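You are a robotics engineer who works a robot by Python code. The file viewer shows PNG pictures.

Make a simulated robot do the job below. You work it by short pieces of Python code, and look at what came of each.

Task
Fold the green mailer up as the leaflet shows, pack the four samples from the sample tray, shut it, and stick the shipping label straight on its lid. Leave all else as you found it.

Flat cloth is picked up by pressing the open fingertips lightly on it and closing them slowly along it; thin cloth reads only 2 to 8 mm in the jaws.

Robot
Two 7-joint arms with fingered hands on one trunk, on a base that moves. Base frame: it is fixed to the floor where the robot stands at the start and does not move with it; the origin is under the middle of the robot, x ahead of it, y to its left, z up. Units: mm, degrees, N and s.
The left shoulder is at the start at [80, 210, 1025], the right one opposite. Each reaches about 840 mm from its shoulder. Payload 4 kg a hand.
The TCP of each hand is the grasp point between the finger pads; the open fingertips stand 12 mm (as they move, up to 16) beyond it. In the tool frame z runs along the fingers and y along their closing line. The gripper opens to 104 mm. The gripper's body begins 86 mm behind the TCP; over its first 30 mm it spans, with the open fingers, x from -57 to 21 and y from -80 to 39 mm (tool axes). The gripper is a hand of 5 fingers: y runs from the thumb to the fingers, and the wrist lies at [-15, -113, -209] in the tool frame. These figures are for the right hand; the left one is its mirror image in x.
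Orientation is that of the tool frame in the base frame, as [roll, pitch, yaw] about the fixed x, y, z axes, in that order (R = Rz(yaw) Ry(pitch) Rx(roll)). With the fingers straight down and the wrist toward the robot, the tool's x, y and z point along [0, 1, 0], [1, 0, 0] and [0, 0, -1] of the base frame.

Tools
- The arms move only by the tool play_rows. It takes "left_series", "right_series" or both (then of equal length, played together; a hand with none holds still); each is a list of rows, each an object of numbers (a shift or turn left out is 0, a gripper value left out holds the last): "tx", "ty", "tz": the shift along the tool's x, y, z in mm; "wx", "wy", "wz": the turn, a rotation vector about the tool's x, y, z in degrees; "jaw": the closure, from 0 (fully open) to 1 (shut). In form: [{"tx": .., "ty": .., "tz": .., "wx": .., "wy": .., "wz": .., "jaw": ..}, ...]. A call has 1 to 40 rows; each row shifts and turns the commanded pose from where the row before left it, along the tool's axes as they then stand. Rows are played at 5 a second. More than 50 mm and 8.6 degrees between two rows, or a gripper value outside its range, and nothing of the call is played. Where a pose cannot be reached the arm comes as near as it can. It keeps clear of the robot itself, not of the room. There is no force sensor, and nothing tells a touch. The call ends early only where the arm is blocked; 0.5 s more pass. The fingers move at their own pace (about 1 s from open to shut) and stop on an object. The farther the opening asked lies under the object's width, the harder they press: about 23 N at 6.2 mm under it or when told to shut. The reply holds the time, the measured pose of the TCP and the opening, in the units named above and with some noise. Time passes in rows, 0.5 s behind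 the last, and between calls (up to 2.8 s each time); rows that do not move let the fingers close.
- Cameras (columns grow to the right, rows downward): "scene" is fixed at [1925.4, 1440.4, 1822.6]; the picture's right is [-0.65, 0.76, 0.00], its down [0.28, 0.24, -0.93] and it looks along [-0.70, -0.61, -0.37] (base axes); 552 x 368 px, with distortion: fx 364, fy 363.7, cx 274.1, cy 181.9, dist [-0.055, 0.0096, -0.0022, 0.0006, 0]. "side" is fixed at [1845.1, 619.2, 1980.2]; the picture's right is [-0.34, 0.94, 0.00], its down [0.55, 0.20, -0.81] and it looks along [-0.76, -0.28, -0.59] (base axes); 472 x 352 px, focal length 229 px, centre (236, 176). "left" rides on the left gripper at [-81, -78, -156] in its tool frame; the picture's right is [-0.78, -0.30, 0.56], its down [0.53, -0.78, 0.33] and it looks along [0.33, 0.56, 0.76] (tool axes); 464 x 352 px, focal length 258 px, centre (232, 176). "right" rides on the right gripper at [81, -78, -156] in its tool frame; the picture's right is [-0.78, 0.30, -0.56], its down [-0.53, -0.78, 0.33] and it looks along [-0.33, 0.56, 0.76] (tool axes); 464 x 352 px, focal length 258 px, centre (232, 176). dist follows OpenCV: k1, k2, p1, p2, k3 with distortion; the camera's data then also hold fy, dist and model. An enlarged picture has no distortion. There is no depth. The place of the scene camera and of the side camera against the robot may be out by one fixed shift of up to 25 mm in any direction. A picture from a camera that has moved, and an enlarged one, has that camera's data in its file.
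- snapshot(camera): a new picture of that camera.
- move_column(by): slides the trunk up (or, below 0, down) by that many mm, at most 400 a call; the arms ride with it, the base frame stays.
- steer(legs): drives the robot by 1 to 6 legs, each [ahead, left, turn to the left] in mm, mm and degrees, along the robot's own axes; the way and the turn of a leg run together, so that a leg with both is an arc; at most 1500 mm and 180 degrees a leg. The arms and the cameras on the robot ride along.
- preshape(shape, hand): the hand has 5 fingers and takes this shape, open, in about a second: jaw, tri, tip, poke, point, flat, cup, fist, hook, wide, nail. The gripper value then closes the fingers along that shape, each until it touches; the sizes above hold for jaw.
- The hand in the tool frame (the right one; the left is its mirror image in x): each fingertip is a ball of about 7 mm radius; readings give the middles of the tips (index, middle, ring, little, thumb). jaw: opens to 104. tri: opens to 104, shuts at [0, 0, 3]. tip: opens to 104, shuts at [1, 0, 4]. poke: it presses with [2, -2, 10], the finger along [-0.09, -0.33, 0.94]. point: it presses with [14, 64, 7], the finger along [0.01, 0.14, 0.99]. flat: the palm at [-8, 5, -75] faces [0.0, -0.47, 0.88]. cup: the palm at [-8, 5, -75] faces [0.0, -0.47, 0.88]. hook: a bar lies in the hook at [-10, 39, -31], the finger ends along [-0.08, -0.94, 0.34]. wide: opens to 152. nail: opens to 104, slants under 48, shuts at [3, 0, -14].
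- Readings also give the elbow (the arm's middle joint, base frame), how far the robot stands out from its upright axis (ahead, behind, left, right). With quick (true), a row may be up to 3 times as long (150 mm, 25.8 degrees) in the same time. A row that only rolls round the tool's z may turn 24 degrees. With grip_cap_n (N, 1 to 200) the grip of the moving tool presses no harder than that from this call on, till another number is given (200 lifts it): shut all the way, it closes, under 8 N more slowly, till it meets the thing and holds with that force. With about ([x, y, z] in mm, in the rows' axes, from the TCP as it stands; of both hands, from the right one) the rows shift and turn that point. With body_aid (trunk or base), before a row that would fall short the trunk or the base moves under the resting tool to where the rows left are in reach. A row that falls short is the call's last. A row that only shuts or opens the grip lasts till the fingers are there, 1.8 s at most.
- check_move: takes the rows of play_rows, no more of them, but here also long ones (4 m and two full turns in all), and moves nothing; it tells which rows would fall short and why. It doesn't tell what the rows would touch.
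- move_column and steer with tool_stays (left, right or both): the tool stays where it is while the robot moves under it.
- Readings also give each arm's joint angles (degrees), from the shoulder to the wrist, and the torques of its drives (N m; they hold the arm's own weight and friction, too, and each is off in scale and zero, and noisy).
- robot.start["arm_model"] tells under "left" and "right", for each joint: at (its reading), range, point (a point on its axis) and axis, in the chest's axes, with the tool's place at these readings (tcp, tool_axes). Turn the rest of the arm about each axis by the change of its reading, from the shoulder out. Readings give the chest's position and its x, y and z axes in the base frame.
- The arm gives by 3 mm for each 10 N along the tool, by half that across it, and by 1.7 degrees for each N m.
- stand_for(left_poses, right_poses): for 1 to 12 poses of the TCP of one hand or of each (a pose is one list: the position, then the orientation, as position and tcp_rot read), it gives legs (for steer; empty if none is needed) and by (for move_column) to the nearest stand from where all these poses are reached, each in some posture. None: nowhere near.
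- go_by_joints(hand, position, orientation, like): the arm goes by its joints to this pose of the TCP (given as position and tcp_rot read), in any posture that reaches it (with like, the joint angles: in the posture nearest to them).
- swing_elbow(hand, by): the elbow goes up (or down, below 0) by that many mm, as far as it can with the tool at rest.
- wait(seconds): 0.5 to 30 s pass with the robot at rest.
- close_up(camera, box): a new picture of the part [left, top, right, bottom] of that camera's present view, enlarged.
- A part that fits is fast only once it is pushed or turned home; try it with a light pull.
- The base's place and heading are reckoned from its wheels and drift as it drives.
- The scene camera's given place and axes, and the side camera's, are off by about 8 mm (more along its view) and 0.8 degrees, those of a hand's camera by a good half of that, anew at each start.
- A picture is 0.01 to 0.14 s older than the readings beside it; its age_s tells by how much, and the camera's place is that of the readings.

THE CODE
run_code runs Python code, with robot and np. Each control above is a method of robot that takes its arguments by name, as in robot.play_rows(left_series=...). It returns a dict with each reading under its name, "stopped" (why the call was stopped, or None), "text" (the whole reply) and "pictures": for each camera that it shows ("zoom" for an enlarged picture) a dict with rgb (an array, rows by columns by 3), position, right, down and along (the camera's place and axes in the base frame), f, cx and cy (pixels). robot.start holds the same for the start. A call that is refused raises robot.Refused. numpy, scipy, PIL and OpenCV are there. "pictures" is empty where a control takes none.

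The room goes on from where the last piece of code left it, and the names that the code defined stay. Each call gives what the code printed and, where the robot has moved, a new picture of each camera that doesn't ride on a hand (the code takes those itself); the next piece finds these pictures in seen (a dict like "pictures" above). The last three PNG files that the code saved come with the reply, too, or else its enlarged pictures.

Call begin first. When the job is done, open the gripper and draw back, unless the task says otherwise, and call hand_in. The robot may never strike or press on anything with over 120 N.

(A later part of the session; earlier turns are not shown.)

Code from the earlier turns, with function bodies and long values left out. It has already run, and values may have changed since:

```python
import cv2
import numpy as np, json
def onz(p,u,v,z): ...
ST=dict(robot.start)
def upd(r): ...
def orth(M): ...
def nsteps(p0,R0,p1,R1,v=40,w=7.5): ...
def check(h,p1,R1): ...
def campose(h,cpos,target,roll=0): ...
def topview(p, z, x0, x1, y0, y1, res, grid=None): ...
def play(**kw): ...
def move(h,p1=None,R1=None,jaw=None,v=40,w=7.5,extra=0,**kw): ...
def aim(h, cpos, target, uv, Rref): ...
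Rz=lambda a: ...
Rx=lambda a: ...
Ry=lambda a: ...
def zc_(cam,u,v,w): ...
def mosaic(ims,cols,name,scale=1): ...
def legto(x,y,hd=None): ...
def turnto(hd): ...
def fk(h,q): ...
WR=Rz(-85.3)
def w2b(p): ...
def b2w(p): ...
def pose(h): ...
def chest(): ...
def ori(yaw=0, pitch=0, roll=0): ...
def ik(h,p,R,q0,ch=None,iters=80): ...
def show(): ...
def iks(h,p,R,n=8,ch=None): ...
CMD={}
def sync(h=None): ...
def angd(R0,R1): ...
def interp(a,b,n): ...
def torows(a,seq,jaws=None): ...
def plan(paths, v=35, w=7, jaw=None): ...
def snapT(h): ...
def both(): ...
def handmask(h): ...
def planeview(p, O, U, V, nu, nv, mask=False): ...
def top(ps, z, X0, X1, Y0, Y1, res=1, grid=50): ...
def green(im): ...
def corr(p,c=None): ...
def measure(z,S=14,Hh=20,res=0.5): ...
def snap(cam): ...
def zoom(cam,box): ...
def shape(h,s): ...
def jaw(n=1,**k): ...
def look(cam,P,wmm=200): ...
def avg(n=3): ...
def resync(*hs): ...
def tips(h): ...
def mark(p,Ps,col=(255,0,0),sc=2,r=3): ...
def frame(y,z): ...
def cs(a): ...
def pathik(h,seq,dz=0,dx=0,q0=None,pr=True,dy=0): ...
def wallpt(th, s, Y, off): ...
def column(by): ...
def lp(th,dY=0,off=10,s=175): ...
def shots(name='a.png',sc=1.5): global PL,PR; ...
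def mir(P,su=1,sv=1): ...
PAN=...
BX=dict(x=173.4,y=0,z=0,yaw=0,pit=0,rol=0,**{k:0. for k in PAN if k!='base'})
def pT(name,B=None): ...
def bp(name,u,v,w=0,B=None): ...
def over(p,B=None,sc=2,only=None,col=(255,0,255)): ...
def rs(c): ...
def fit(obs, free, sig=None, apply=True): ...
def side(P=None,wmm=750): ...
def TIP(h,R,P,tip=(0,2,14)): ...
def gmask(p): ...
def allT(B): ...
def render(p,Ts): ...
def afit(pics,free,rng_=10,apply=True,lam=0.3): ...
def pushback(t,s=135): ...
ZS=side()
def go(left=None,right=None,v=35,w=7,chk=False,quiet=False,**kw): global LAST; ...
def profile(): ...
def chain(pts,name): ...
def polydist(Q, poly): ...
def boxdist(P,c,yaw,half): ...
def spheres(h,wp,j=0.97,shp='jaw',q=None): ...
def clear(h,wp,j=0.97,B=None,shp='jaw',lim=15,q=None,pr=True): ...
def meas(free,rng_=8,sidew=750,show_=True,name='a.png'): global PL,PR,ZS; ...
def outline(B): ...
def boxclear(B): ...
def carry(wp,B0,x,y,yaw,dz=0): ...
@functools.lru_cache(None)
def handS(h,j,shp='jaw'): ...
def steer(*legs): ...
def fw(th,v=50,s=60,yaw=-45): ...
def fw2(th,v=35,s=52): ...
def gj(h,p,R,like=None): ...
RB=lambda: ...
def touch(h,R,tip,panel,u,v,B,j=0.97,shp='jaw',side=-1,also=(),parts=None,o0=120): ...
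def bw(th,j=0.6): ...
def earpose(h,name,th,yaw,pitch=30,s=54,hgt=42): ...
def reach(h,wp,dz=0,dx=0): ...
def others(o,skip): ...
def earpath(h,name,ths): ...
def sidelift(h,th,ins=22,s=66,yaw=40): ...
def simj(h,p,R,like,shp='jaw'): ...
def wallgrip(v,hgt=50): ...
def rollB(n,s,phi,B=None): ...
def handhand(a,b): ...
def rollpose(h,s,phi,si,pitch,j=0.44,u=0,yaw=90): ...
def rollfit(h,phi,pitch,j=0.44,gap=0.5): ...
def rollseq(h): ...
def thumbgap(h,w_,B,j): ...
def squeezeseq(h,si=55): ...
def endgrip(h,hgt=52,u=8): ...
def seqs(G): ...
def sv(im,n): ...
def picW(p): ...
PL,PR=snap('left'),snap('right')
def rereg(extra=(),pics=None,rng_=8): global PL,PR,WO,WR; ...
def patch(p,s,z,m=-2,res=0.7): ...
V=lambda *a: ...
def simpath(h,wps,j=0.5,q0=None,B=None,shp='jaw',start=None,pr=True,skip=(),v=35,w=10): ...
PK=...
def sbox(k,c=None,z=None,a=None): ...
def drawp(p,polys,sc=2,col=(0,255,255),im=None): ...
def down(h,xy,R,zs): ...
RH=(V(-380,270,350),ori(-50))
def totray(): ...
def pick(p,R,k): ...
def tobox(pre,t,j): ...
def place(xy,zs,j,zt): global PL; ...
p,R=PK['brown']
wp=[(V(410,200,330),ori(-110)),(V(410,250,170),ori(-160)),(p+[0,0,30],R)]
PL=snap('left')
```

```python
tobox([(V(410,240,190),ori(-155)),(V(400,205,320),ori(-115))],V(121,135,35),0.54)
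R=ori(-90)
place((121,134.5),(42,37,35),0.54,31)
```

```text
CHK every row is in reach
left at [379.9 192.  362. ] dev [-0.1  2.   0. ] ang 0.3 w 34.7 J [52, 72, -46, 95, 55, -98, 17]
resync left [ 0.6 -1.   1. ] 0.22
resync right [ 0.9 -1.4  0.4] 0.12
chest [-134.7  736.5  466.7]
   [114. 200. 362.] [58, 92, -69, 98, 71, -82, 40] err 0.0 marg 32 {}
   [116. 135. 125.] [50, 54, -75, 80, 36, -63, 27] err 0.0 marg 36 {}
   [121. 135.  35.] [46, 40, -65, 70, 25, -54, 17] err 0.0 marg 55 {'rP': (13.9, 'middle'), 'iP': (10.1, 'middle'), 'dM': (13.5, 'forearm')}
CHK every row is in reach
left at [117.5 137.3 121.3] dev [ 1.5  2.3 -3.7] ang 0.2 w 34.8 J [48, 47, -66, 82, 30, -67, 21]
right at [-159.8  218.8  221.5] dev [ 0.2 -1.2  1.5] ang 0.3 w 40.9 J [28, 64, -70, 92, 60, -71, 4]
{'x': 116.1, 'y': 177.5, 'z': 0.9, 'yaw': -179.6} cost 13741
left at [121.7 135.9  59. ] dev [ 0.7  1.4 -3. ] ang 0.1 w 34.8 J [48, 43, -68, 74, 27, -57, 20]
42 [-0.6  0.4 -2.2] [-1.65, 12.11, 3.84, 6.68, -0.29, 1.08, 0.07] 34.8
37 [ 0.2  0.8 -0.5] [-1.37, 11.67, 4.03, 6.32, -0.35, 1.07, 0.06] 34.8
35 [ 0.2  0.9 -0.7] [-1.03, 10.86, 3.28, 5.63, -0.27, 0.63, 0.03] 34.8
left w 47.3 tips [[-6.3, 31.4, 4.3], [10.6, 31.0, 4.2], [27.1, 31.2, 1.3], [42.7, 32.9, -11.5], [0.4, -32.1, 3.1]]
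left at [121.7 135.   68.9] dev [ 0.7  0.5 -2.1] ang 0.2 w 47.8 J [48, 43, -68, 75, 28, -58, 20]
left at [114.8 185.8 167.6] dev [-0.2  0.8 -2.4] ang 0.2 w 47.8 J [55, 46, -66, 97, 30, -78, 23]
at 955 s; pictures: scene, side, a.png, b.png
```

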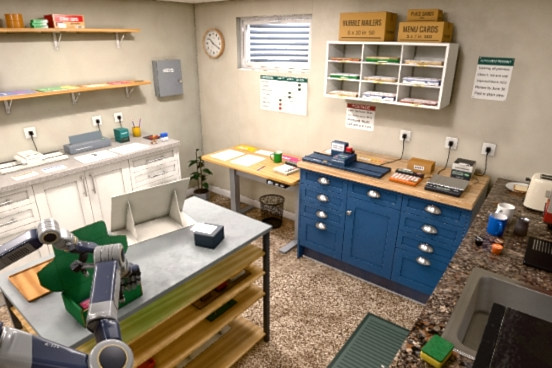

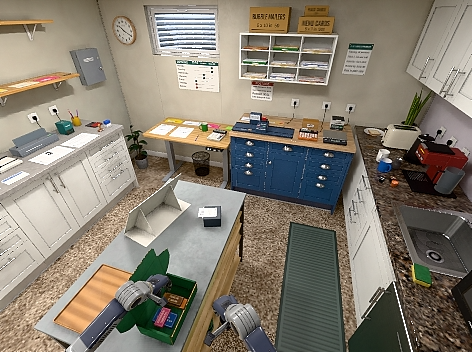

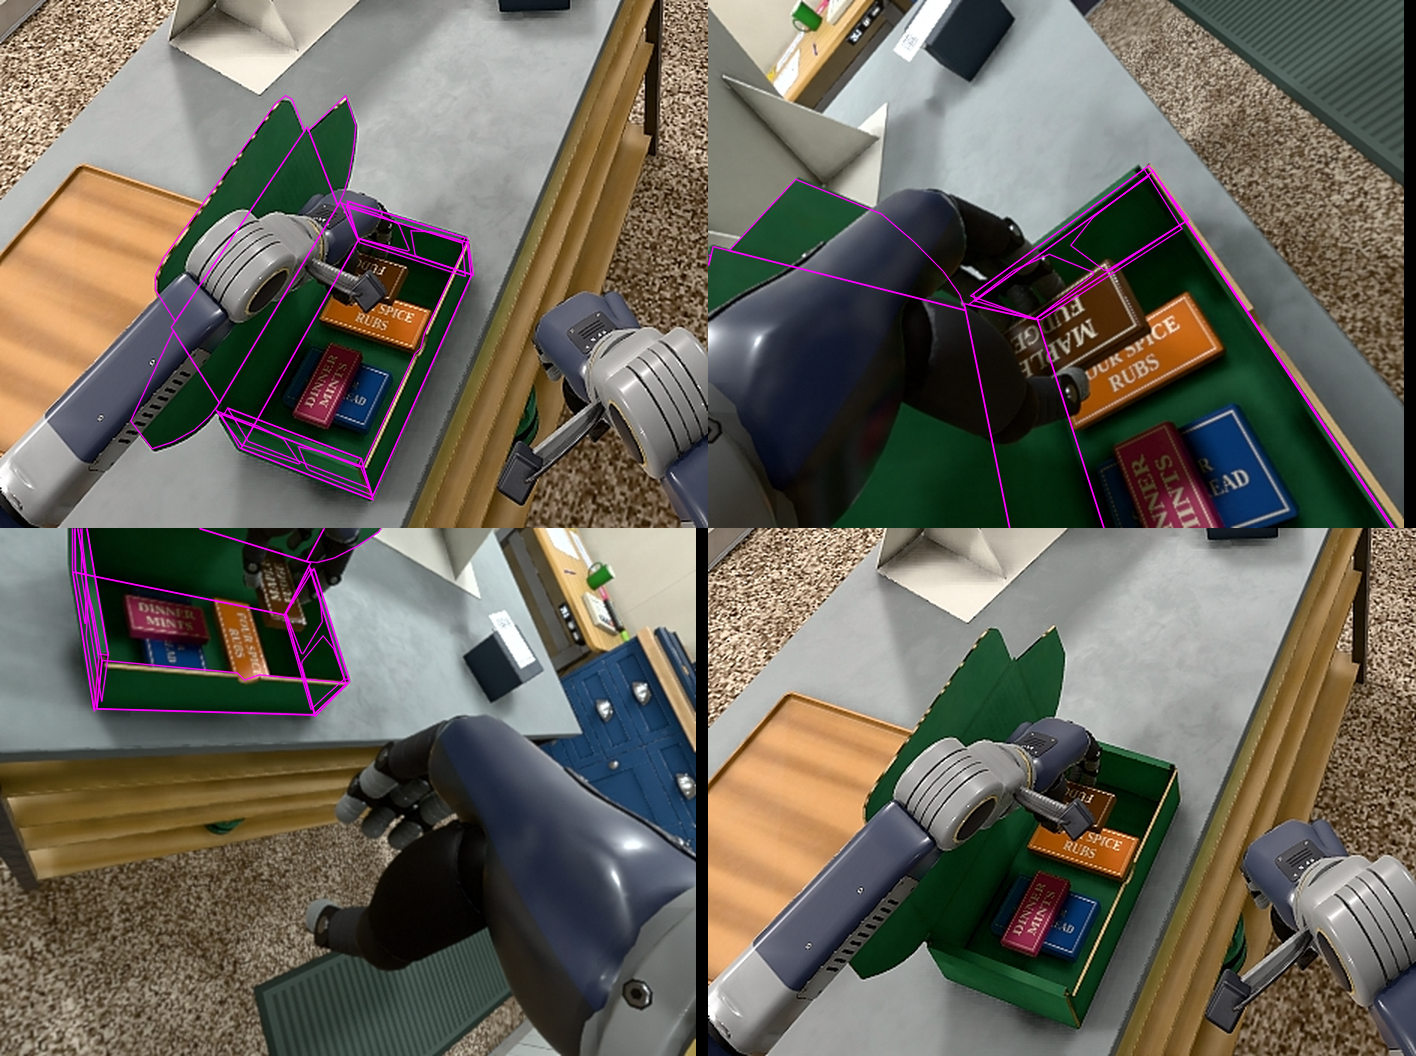

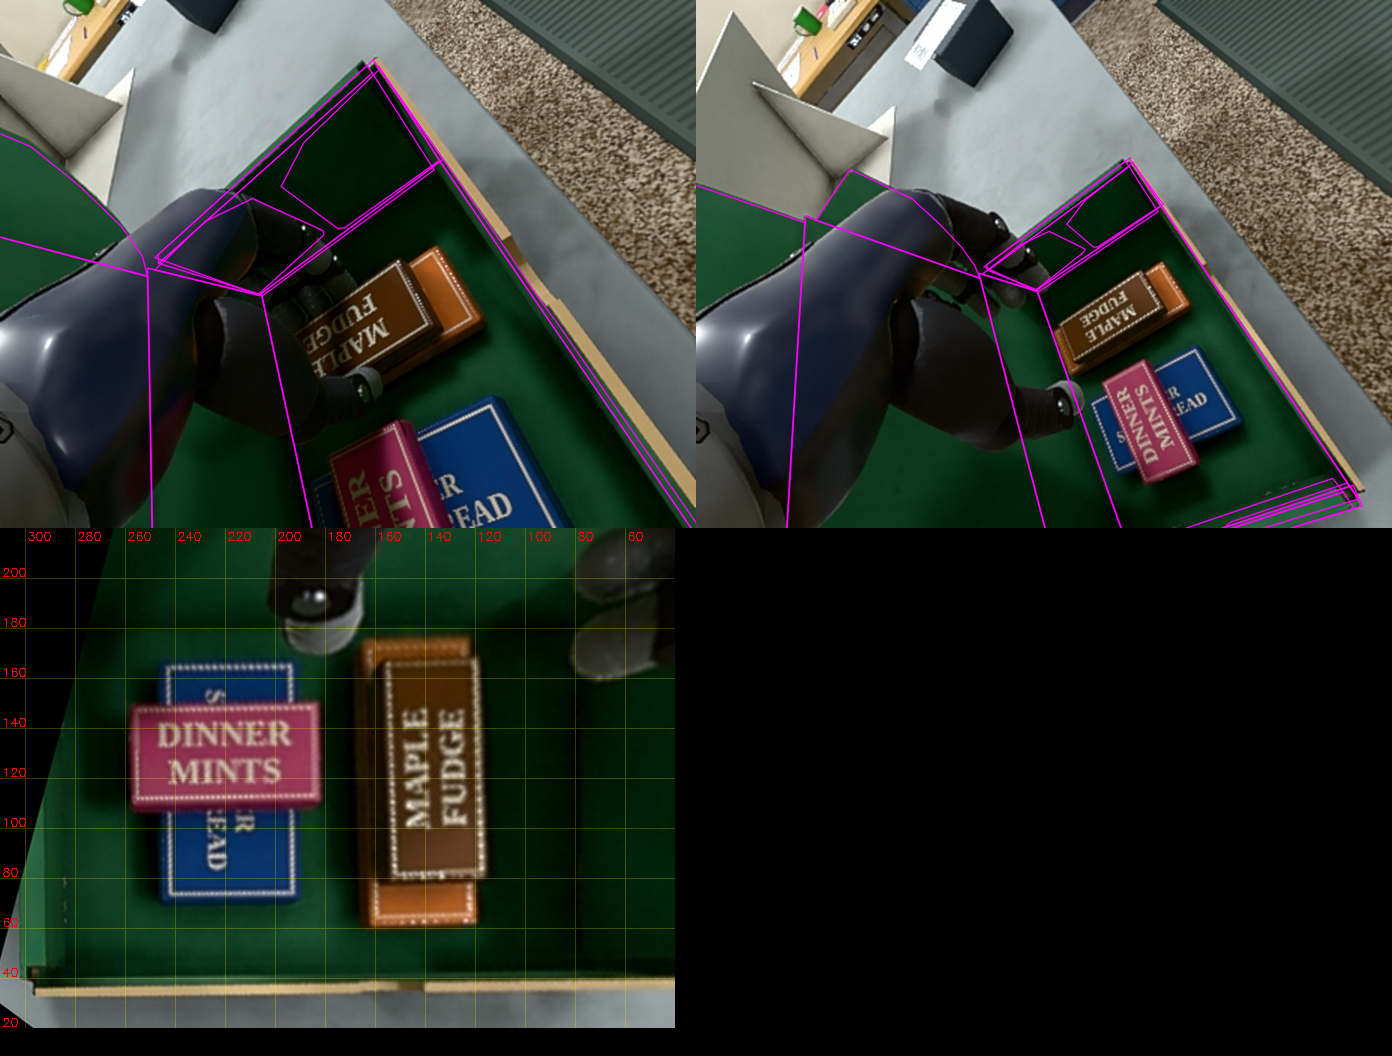

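```python
wp=[(V(112,200,250),ori(-90)),(V(112,240,345),ori(-110))]
assert go(left=wp,right=[RH],chk=True);go(left=wp,right=[RH])
column(70)
steer([-55,0,0],[0,0,90.7]);show()
c,C=chest();d=C.T@(V(-440,790,0)-V(c[0],c[1],0))
steer([d[0],d[1],0]);show();print(ST['stands out'])
```

```text
CHK every row is in reach
left at [111.6 242.3 341.9] dev [-0.4  2.3 -3.1] ang 0.1 w 47.8 J [55, 67, -48, 105, 63, -98, 11]
right at [-377.7  268.6  349.3] dev [ 2.3 -1.4 -0.7] ang 0.4 w 40.9 J [60, 72, -53, 102, 82, -92, -7]
left [ 359.8 1045.   412.3] y [0.94, -0.33, -0.0] z [0.0, 0.0, -1.0] w 47.8 J [54.7, 67.0, -47.5, 105.4, 63.3, -98.5, 11.0] elb [  92.7 1230.1  410. ]
right [337.7 554.6 421.2] y [0.76, 0.65, 0.01] z [0.01, 0.0, -1.0] w 40.9 J [59.5, 73.1, -52.6, 102.2, 82.8, -91.9, -6.5] elb [ 71.1 329.5 438. ]
base [2077.7, 508.4, -85.6] chestW [-130.5  794.8  536.9] t 964.9
left [  51.8 1036.7  413.9] y [0.94, -0.34, 0.0] z [0.0, 0.0, -1.0] w 47.8 J [54.8, 67.0, -47.5, 105.5, 63.3, -98.5, 11.0] elb [-211.8 1226.7  406.7]
right [ 28.8 547.1 421.2] y [0.77, 0.64, 0.01] z [0.01, 0.0, -1.0] w 40.9 J [59.6, 73.0, -52.6, 102.3, 82.8, -91.9, -6.5] elb [-240.   322.   437.6]
base [2046.2, 812.7, -86.0] chestW [-440.   788.8  538. ] t 967.5
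[558.0, 270.0, 515.0, 538.0]
at 967 s; pictures: scene, side
```

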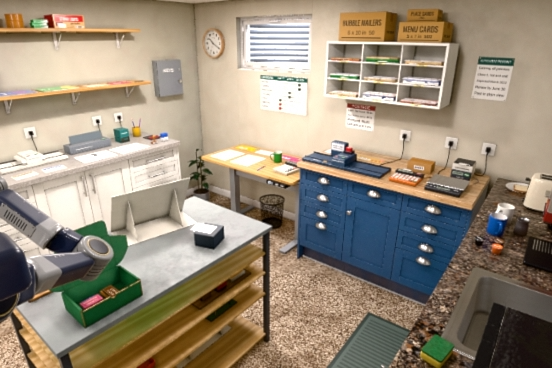

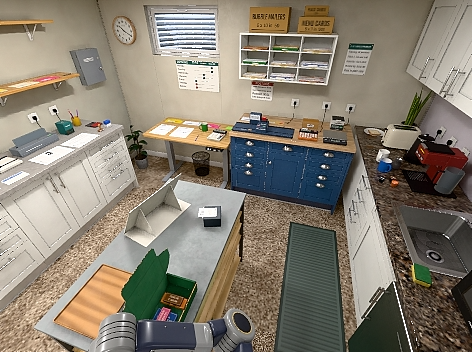

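```python
PS=snap('side');print([onz(PS,u,v,-835) for u,v in((290,222),(335,229),(343,351),(275,351))])
c,C=chest();d=C.T@(V(-400,176,0)-V(c[0],c[1],0))
steer([d[0],d[1],0]);turnto(np.degrees(np.arctan2(WR[1,0],WR[0,0])));sync();show();print(np.round(chest()[1],3))
column(-70)
L=(V(40,380,260),ori(-45));Rr=(V(40,-30,260),ori(45))
assert go(left=L,right=Rr,chk=True);go(left=L,right=Rr)
rereg(['back','lid']);meas(None);show()
```

```text
[array([ -389.8, -1384.5,  -835. ]), array([ -886.2, -1430.2,  -835. ]), array([-886.2, -236.4, -835. ]), array([-418.6,  -92.6, -835. ])]
left [ 85.3 449.4 412.5] y [0.94, -0.33, 0.0] z [0.0, -0.0, -1.0] w 47.8 J [54.7, 67.1, -47.4, 105.5, 63.3, -98.6, 11.0] elb [-181.9  631.9  407.2]
right [ 67.7 -41.9 420.8] y [0.76, 0.66, 0.01] z [0.01, 0.0, -1.0] w 40.9 J [59.5, 73.1, -52.5, 102.3, 82.8, -91.9, -6.5] elb [-197.6 -267.5  437.6]
base [1457.4, 729.1, -84.7] chestW [-402.4  195.1  536.7] t 972.2
[[ 1. -0.  0.]
 [ 0.  1.  0.]
 [-0. -0.  1.]]
CHK every row is in reach
left at [ 39.5 382.3 261.2] dev [-0.5  2.3  1.2] ang 0.2 w 47.8 J [57, 52, -57, 113, 66, -93, -10]
right at [ 39.4 -30.2 259.4] dev [-0.6 -0.2 -0.6] ang 0.2 w 40.9 J [67, 58, -63, 110, 75, -87, -15]
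{'x': 115.0, 'y': 175.0, 'yaw': -179.8, 'back': 84.5, 'lid': 4.6} cost 9800
shift [-0.7 -1.   0. ] rot 0.24500000000000455
left [ 41.1 383.7 261.2] y [0.7, -0.71, 0.0] z [0.0, -0.0, -1.0] w 47.8 J [57.2, 51.6, -56.8, 112.6, 65.7, -92.8, -10.2] elb [-212.7  608.7  273.1]
right [ 39.2 -28.9 259.4] y [0.71, 0.71, 0.0] z [0.0, 0.0, -1.0] w 40.9 J [66.8, 58.0, -63.4, 109.9, 74.6, -86.6, -14.7] elb [-245.7 -251.5  295.3]
base [1457.5, 729.1, -84.8] chestW [-403.4  197.2  466.3] t 975.1
at 975 s; pictures: scene, side, a.png
```

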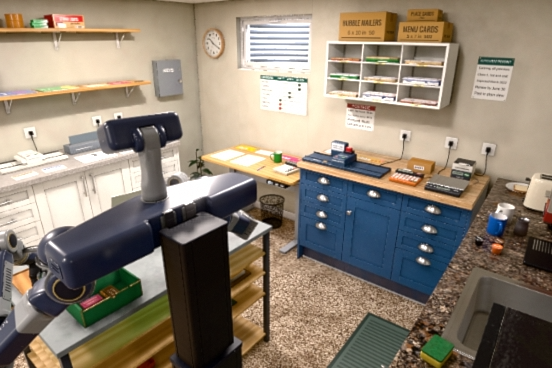

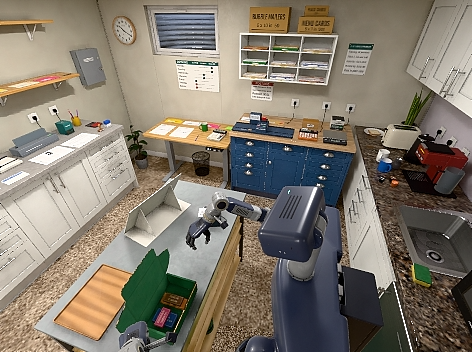

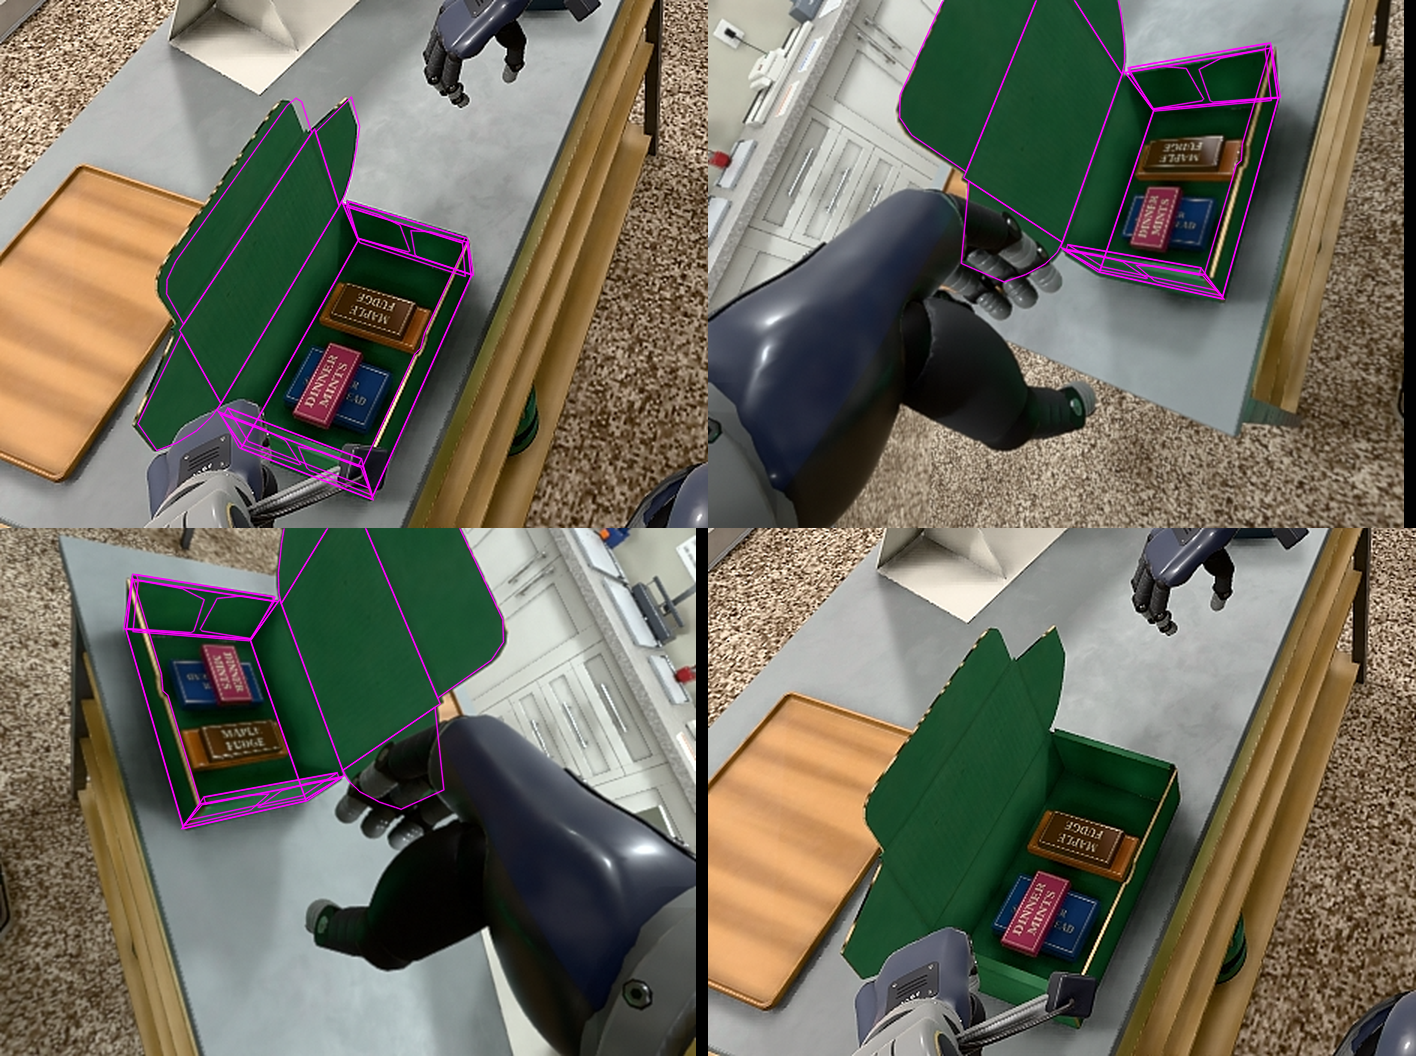

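```python
afit([ZS,PL,PR],['back','lid'],4)
print(np.round(PAN['dP'][3],1).tolist());print(np.round(PAN['tuck'][3],1).tolist());print(np.round(PAN['front'][3],1).tolist());print(np.round(PAN['rP'][3],1).tolist())
PM,PP=bp('lid',-157.2,-111.5),bp('lid',-157.2,111.5);print(PM,PP,bp('lid',-306,0),bp('tuck',-379,0))
Zs=[look('left',PM,90),look('right',PM,90),look('left',PP,90),look('right',PP,90)]
mosaic([cv2.resize(np.clip(z['rgb']*1.5,0,255).astype(np.uint8),(696,528),interpolation=cv2.INTER_CUBIC) for z in Zs],2,'a.png')
```

```text
{'back': 84.5, 'lid': 2.8} cost 15103
[[-157.2, 111.5], [-160.0, 125.0], [-172.0, 143.0], [-195.0, 163.0], [-220.0, 179.0], [-276.0, 179.0], [-300.0, 111.5]]
[[-306, 106], [-360, 106], [-373, 100], [-379, 86], [-379, -86], [-373, -100], [-360, -106], [-306, -106]]
[[76.2, 117.5], [154.8, 117.5], [154.8, 11.0], [144.0, 0.0], [154.8, -11.0], [154.8, -117.5], [76.2, -117.5]]
[[75.0, 200.5], [75.0, 207.0], [-75.0, 207.0], [-75.0, 200.5]]
[199.7 287.5  83.6] [199.7  64.5  83.6] [206.7 176.  232.3] [210.1 176.  305.2]
at 975 s; pictures: a.png
```

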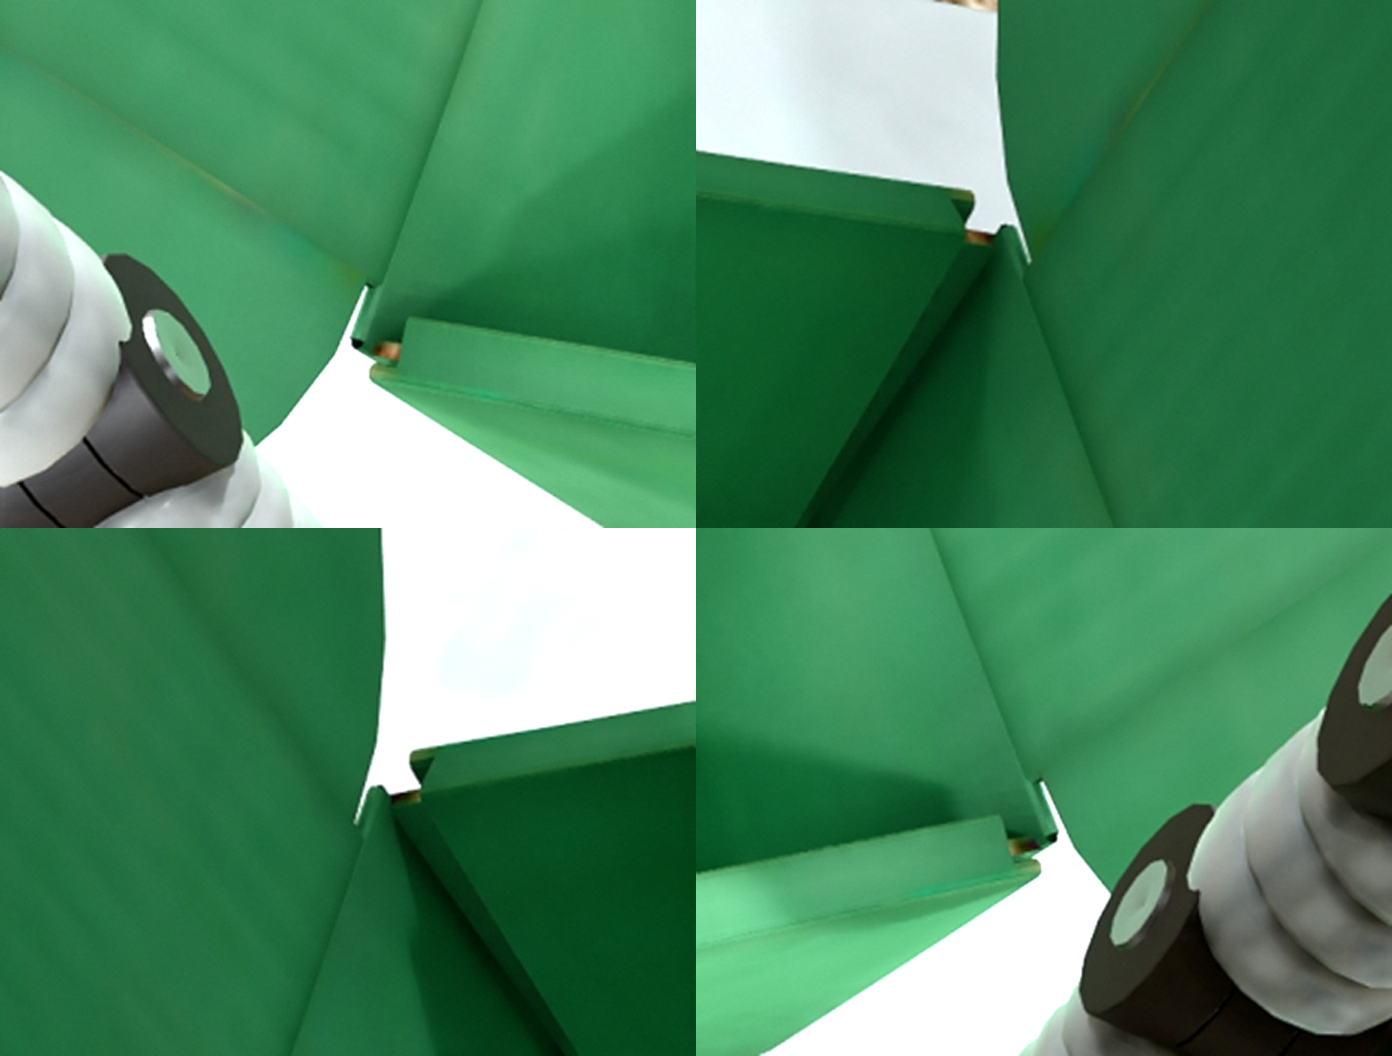

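```python
def Bw(**k): B=dict(BX);B.update(k);return B
def tuckpose(th,lag=0.28,v=0,r=57,B0=None):
    B=dict(B0 or BX);B['tuck']=th
    R=ori(0,(B['back']+B['lid']-90)+th*(1-lag))
    return (bp('tuck',-306-r,v,0,B)-R@V(0,-1,7),R),B
q=None
w0,_=tuckpose(0)
q=simpath('right',[(V(100,100,370),ori(20)),(w0[0]+[0,0,50],w0[1]),w0],0.6)
for th in range(0,111,15):
    wp,B=tuckpose(th);q,e,m,pts=ik('right',*wp,q)
    print(th,np.round(q).astype(int).tolist(),round(e,1),round(m),end='');clear('right',wp,0.97,B,q=q)
```

```text
[100. 100. 370.] [39, 94, -69, 101, 74, -82, 42] err 0.0 marg 30 {}
   [211. 176. 346.] [11, 93, -75, 67, 59, -85, 53] err 0.0 marg 30 {}
   [211. 176. 296.] [12, 88, -77, 69, 55, -82, 56] err 0.0 marg 31 {}
0 [12, 87, -77, 69, 54, -82, 56] 0.0 33    right [210.7 176.  296.1] {'tuck': (-3.0, 'middle')}
15 [16, 83, -79, 84, 41, -81, 66] 0.0 34    right [194.6 176.  295. ] {'tuck': (-3.0, 'middle')}
30 [19, 75, -80, 95, 23, -83, 71] 0.0 32    right [179.2 176.  289.9] {'tuck': (-3.1, 'middle')}
45 [17, 52, -69, 102, -7, -83, 60] 0.0 32    right [165.7 176.  281. ] {'tuck': (-3.2, 'middle')}
60 [9, 27, -55, 105, -35, -67, 51] 0.0 42    right [154.9 176.  269. ] {'tuck': (-3.3, 'middle')}
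75 [9, 13, -52, 103, -58, -50, 61] 0.0 44    right [147.6 176.  254.7] {'tuck': (-3.5, 'middle')}
90 [11, 6, -52, 96, -88, -41, 86] 0.0 51    right [144.  176.  239.1] {'tuck': (-3.7, 'middle')}
105 [33, 11, -81, 85, -108, -51, 111] 0.0 56    right [144.6 176.  223.1] {'tuck': (-3.9, 'middle')}
at 975 s; pictures: none, as the robot has not moved
```

```python
w0,_=tuckpose(0,v=30)
wp=[(V(90,70,370),ori(20)),(w0[0]+[0,0,50],w0[1]),w0]
assert go(right=wp,chk=True);go(right=wp[:2]);go(right=wp[2],v=15)
meas(None)
```

```text
CHK every row is in reach
right at [211.  147.2 344.9] dev [ 0.3  1.2 -1.2] ang 0.4 w 40.9 J [13, 86, -64, 71, 50, -91, 48]
right at [211.4 146.9 295.3] dev [ 0.6  0.9 -0.8] ang 0.5 w 40.9 J [15, 80, -68, 73, 46, -87, 50]
at 979 s; pictures: scene, side, a.png
```

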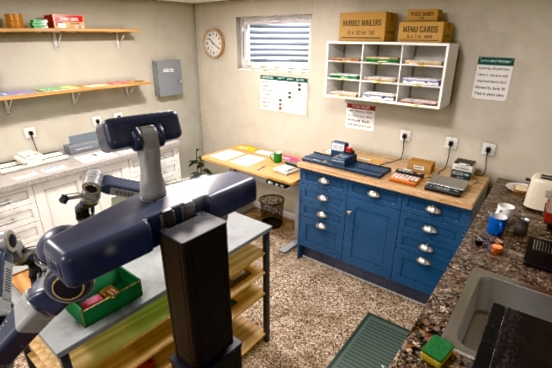

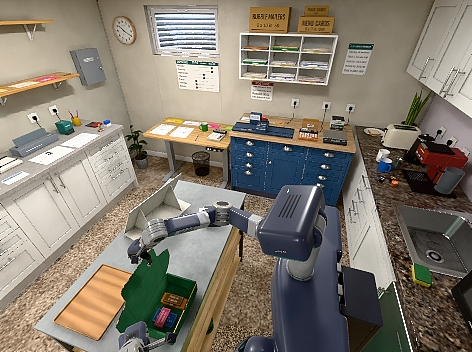

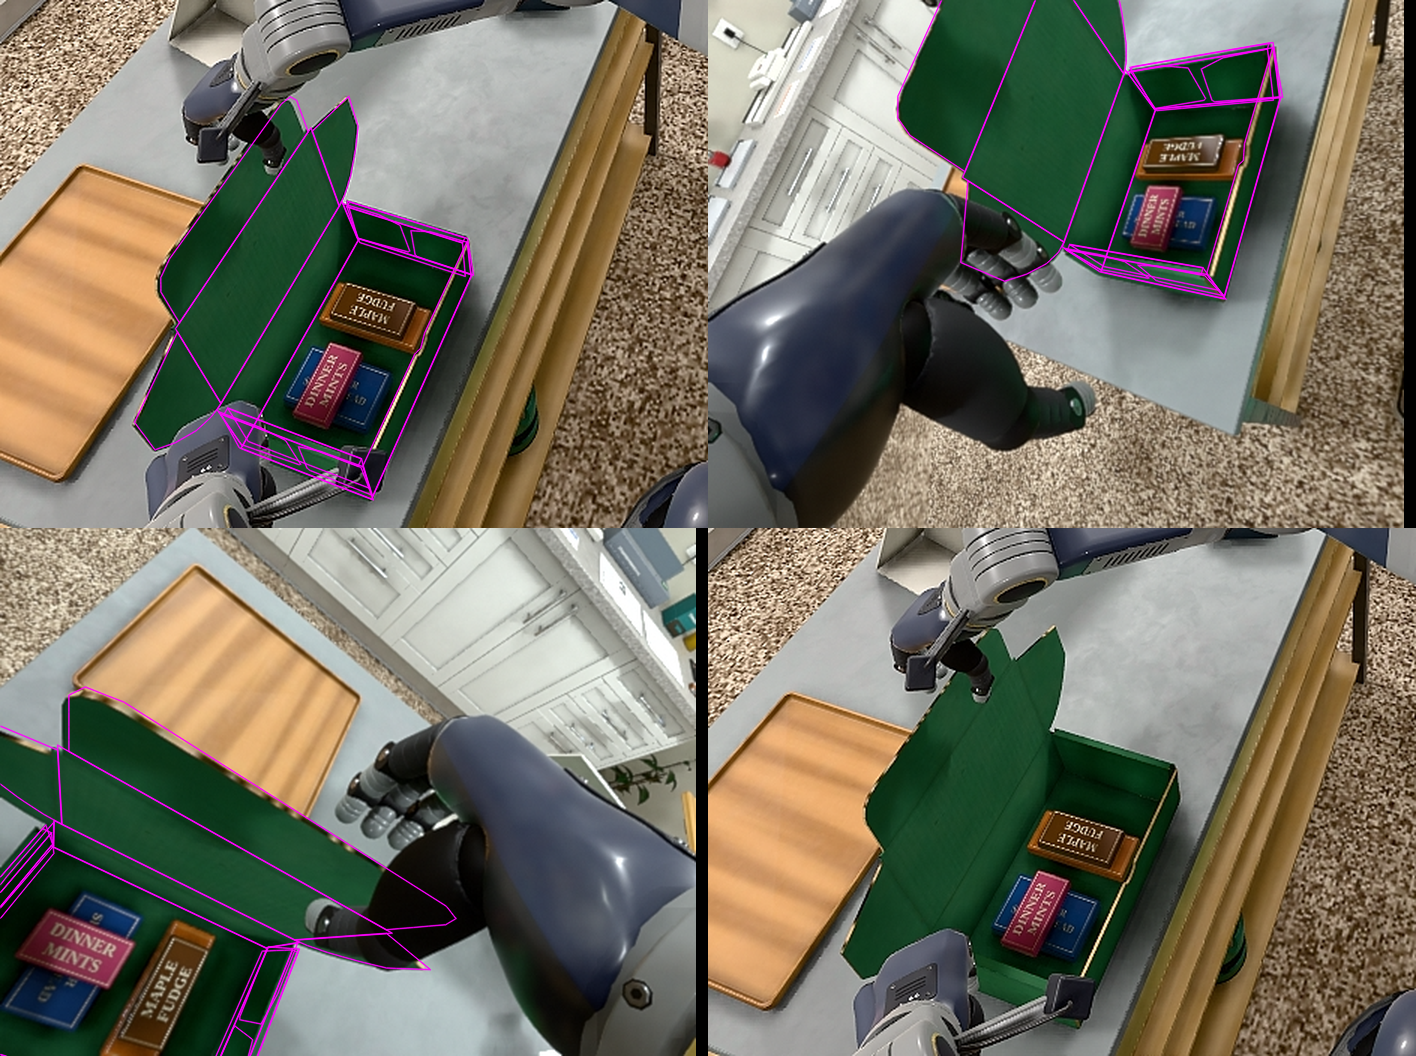

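```python
B0=dict(BX)
jaw(left=0.6,cap=12);jaw(right=1.0,cap=12)
wp=[tuckpose(th,v=30,B0=B0)[0] for th in range(5,51,5)]
assert go(right=wp,chk=True);go(right=wp)
BX['tuck']=50
meas(['lid','tuck','back'])
```

```text
left w 41.3 tips [[-5.6, 27.5, 3.6], [11.3, 28.2, 4.1], [26.6, 28.5, 0.5], [43.1, 30.7, -12.1], [-0.1, -29.3, 3.3]]
right w 0.7 tips [[6.2, 5.0, 3.2], [-9.8, 6.5, 3.6], [-27.3, 5.9, 1.3], [-42.7, 4.9, -11.1], [0.0, -8.6, 3.3]]
CHK every row is in reach
right at [160.8 146.9 284.9] dev [-1.   0.9  7.6] ang 0.7 w 0.6 J [28, 68, -90, 108, 0, -81, 80]
{'lid': 3.1, 'tuck': 35.9, 'back': 86.6} cost 18334
at 985 s; pictures: scene, side, a.png
```

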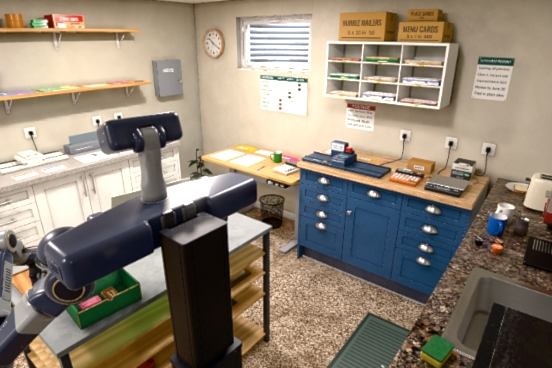

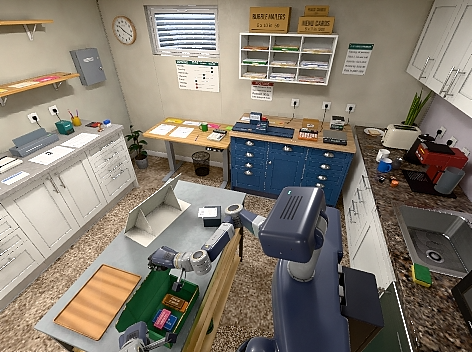

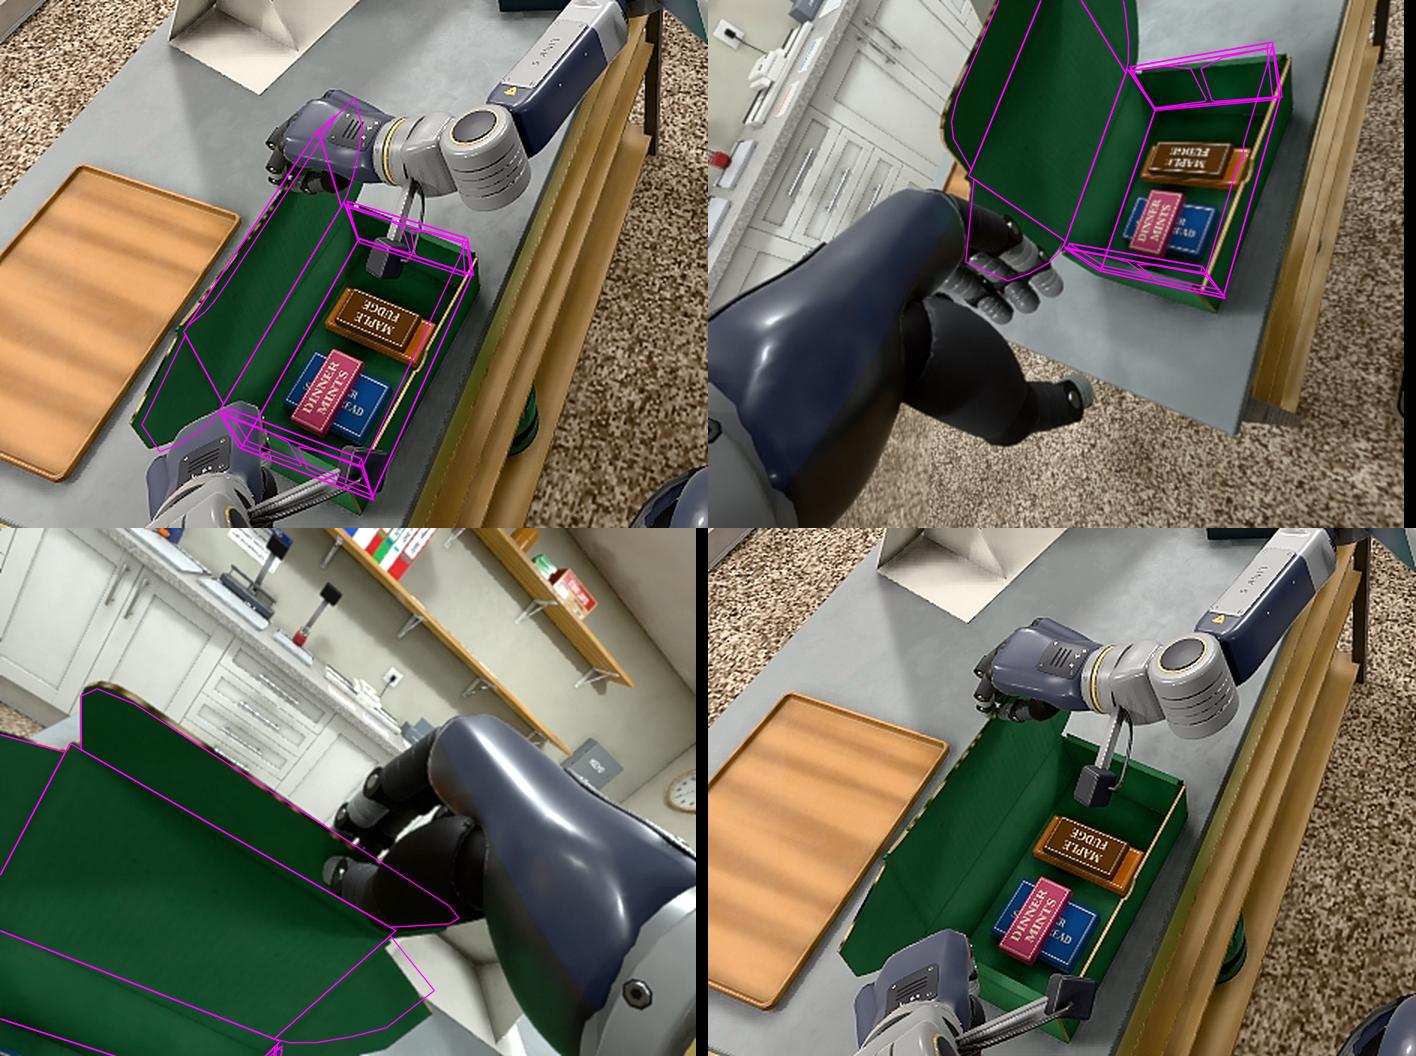

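```python
a=avg(4)['right'];print(a[0]-CMD['right'][0],ST['right_joint torques'],ST['right_fingertips']);show()
meas(['x','y','yaw','lid','tuck','back'],rng_=6,show_=False)
afit([ZS,PL,PR],['x','y','yaw','lid','tuck','back','pit','z'],3,apply=False)
meas(None)
sv(look('right',pose('right')[0],120)['rgb'],'b.png')
```

```text
[-0.6  3.3  5.6] [1.33, 9.32, 2.04, 0.44, 0.43, -0.42, 0.04] [[5.1, 5.9, 3.7], [-10.3, 5.7, 4.3], [-28.0, 4.6, -0.8], [-42.1, 4.4, -11.5], [-0.4, -6.7, 1.8]]
left [ 39.2 383.  261.2] y [0.71, -0.71, 0.0] z [0.0, -0.0, -1.0] w 41.3 J [57.2, 51.7, -56.7, 112.5, 65.7, -92.9, -10.2] elb [-212.4  607.1  270.7]
right [161.7 149.1 282.6] y [0.83, 0.0, 0.56] z [0.56, -0.0, -0.83] w 0.7 J [28.2, 68.0, -90.7, 108.1, -0.7, -81.2, 80.2] elb [ -92.8 -162.8  355.2]
base [1457.5, 729.1, -84.8] chestW [-404.9  198.   466.2] t 986.9
{'x': 107.9, 'y': 183.8, 'yaw': -184.0, 'lid': 0.1, 'tuck': 42.6, 'back': 86.4} cost 14596
{'x': 108.0, 'y': 183.6, 'yaw': -184.1, 'lid': 0.2, 'tuck': 42.6, 'back': 86.4, 'pit': -0.1, 'z': -0.3} cost 14462
at 987 s; pictures: scene, side, a.png, b.png
```

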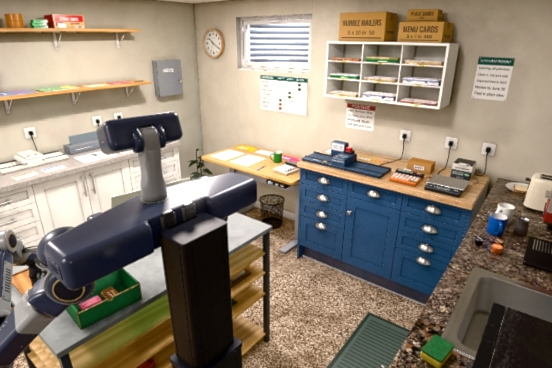

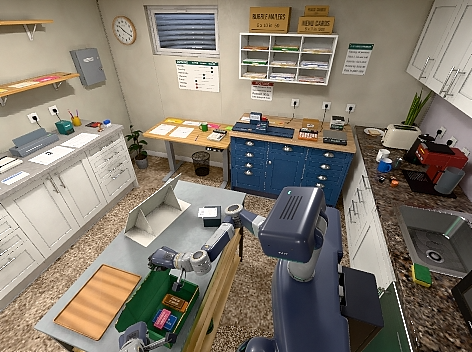

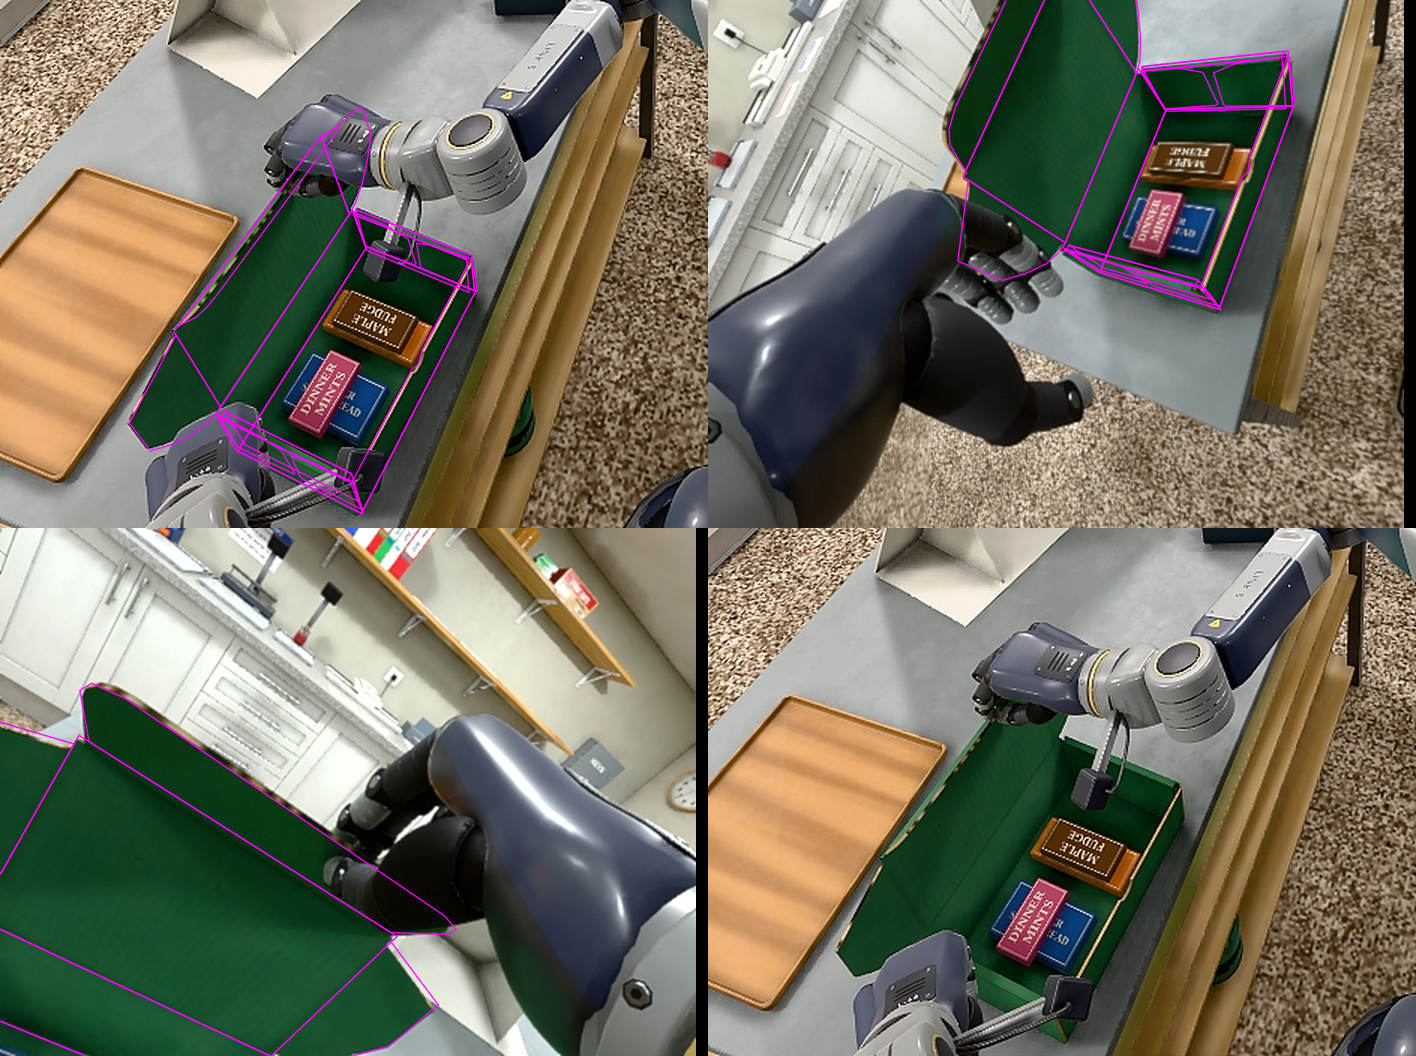

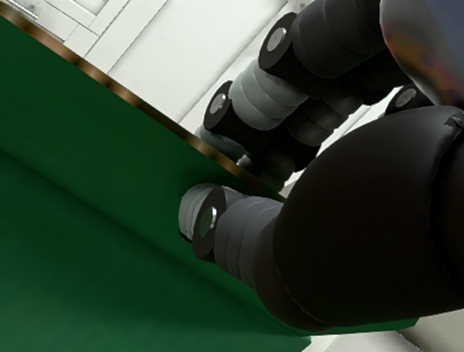

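```python
def tuckpose(th,lag=0.28,v=0,r=57,B0=None):
    B=dict(B0 or BX);B['tuck']=th
    R=ori(B['yaw']+180,(B['back']+B['lid']-90)+th*(1-lag))
    return (bp('tuck',-306-r,v,0,B)-R@V(0,-1,7),R),B
B0=dict(BX)
p,R=pose('right');T=pT('tuck');loc=T[:3,:3].T@(p+R@V(0,-1,7)-T[:3,3]);print('pinch in tuck coords',loc)
vv,rr=loc[1],-306-loc[0]
wp=[tuckpose(th,v=vv,r=rr,B0=B0)[0] for th in range(55,81,5)]
print(wp[0][0],CMD['right'][0])
assert go(right=wp,chk=True);go(right=wp)
BX['tuck']=78;print(ST['right_joint torques'])
meas(['x','y','yaw','lid','tuck','back'],rng_=6)
```

```text
pinch in tuck coords [-359.7   30.6   -3.5]
[150.6 150.1 272. ] [161.8 146.  277.3]
CHK every row is in reach
right at [137.4 151.9 253.2] dev [-1.3  0.9  3.4] ang 0.4 w 0.4 J [26, 60, -110, 105, -36, -91, 99]
[0.33, 9.18, 3.01, 3.04, -0.13, 0.09, 0.07]
{'x': 110.7, 'y': 186.8, 'yaw': -184.5, 'lid': 1.6, 'tuck': 79.4, 'back': 86.4} cost 17063
at 989 s; pictures: scene, side, a.png
```

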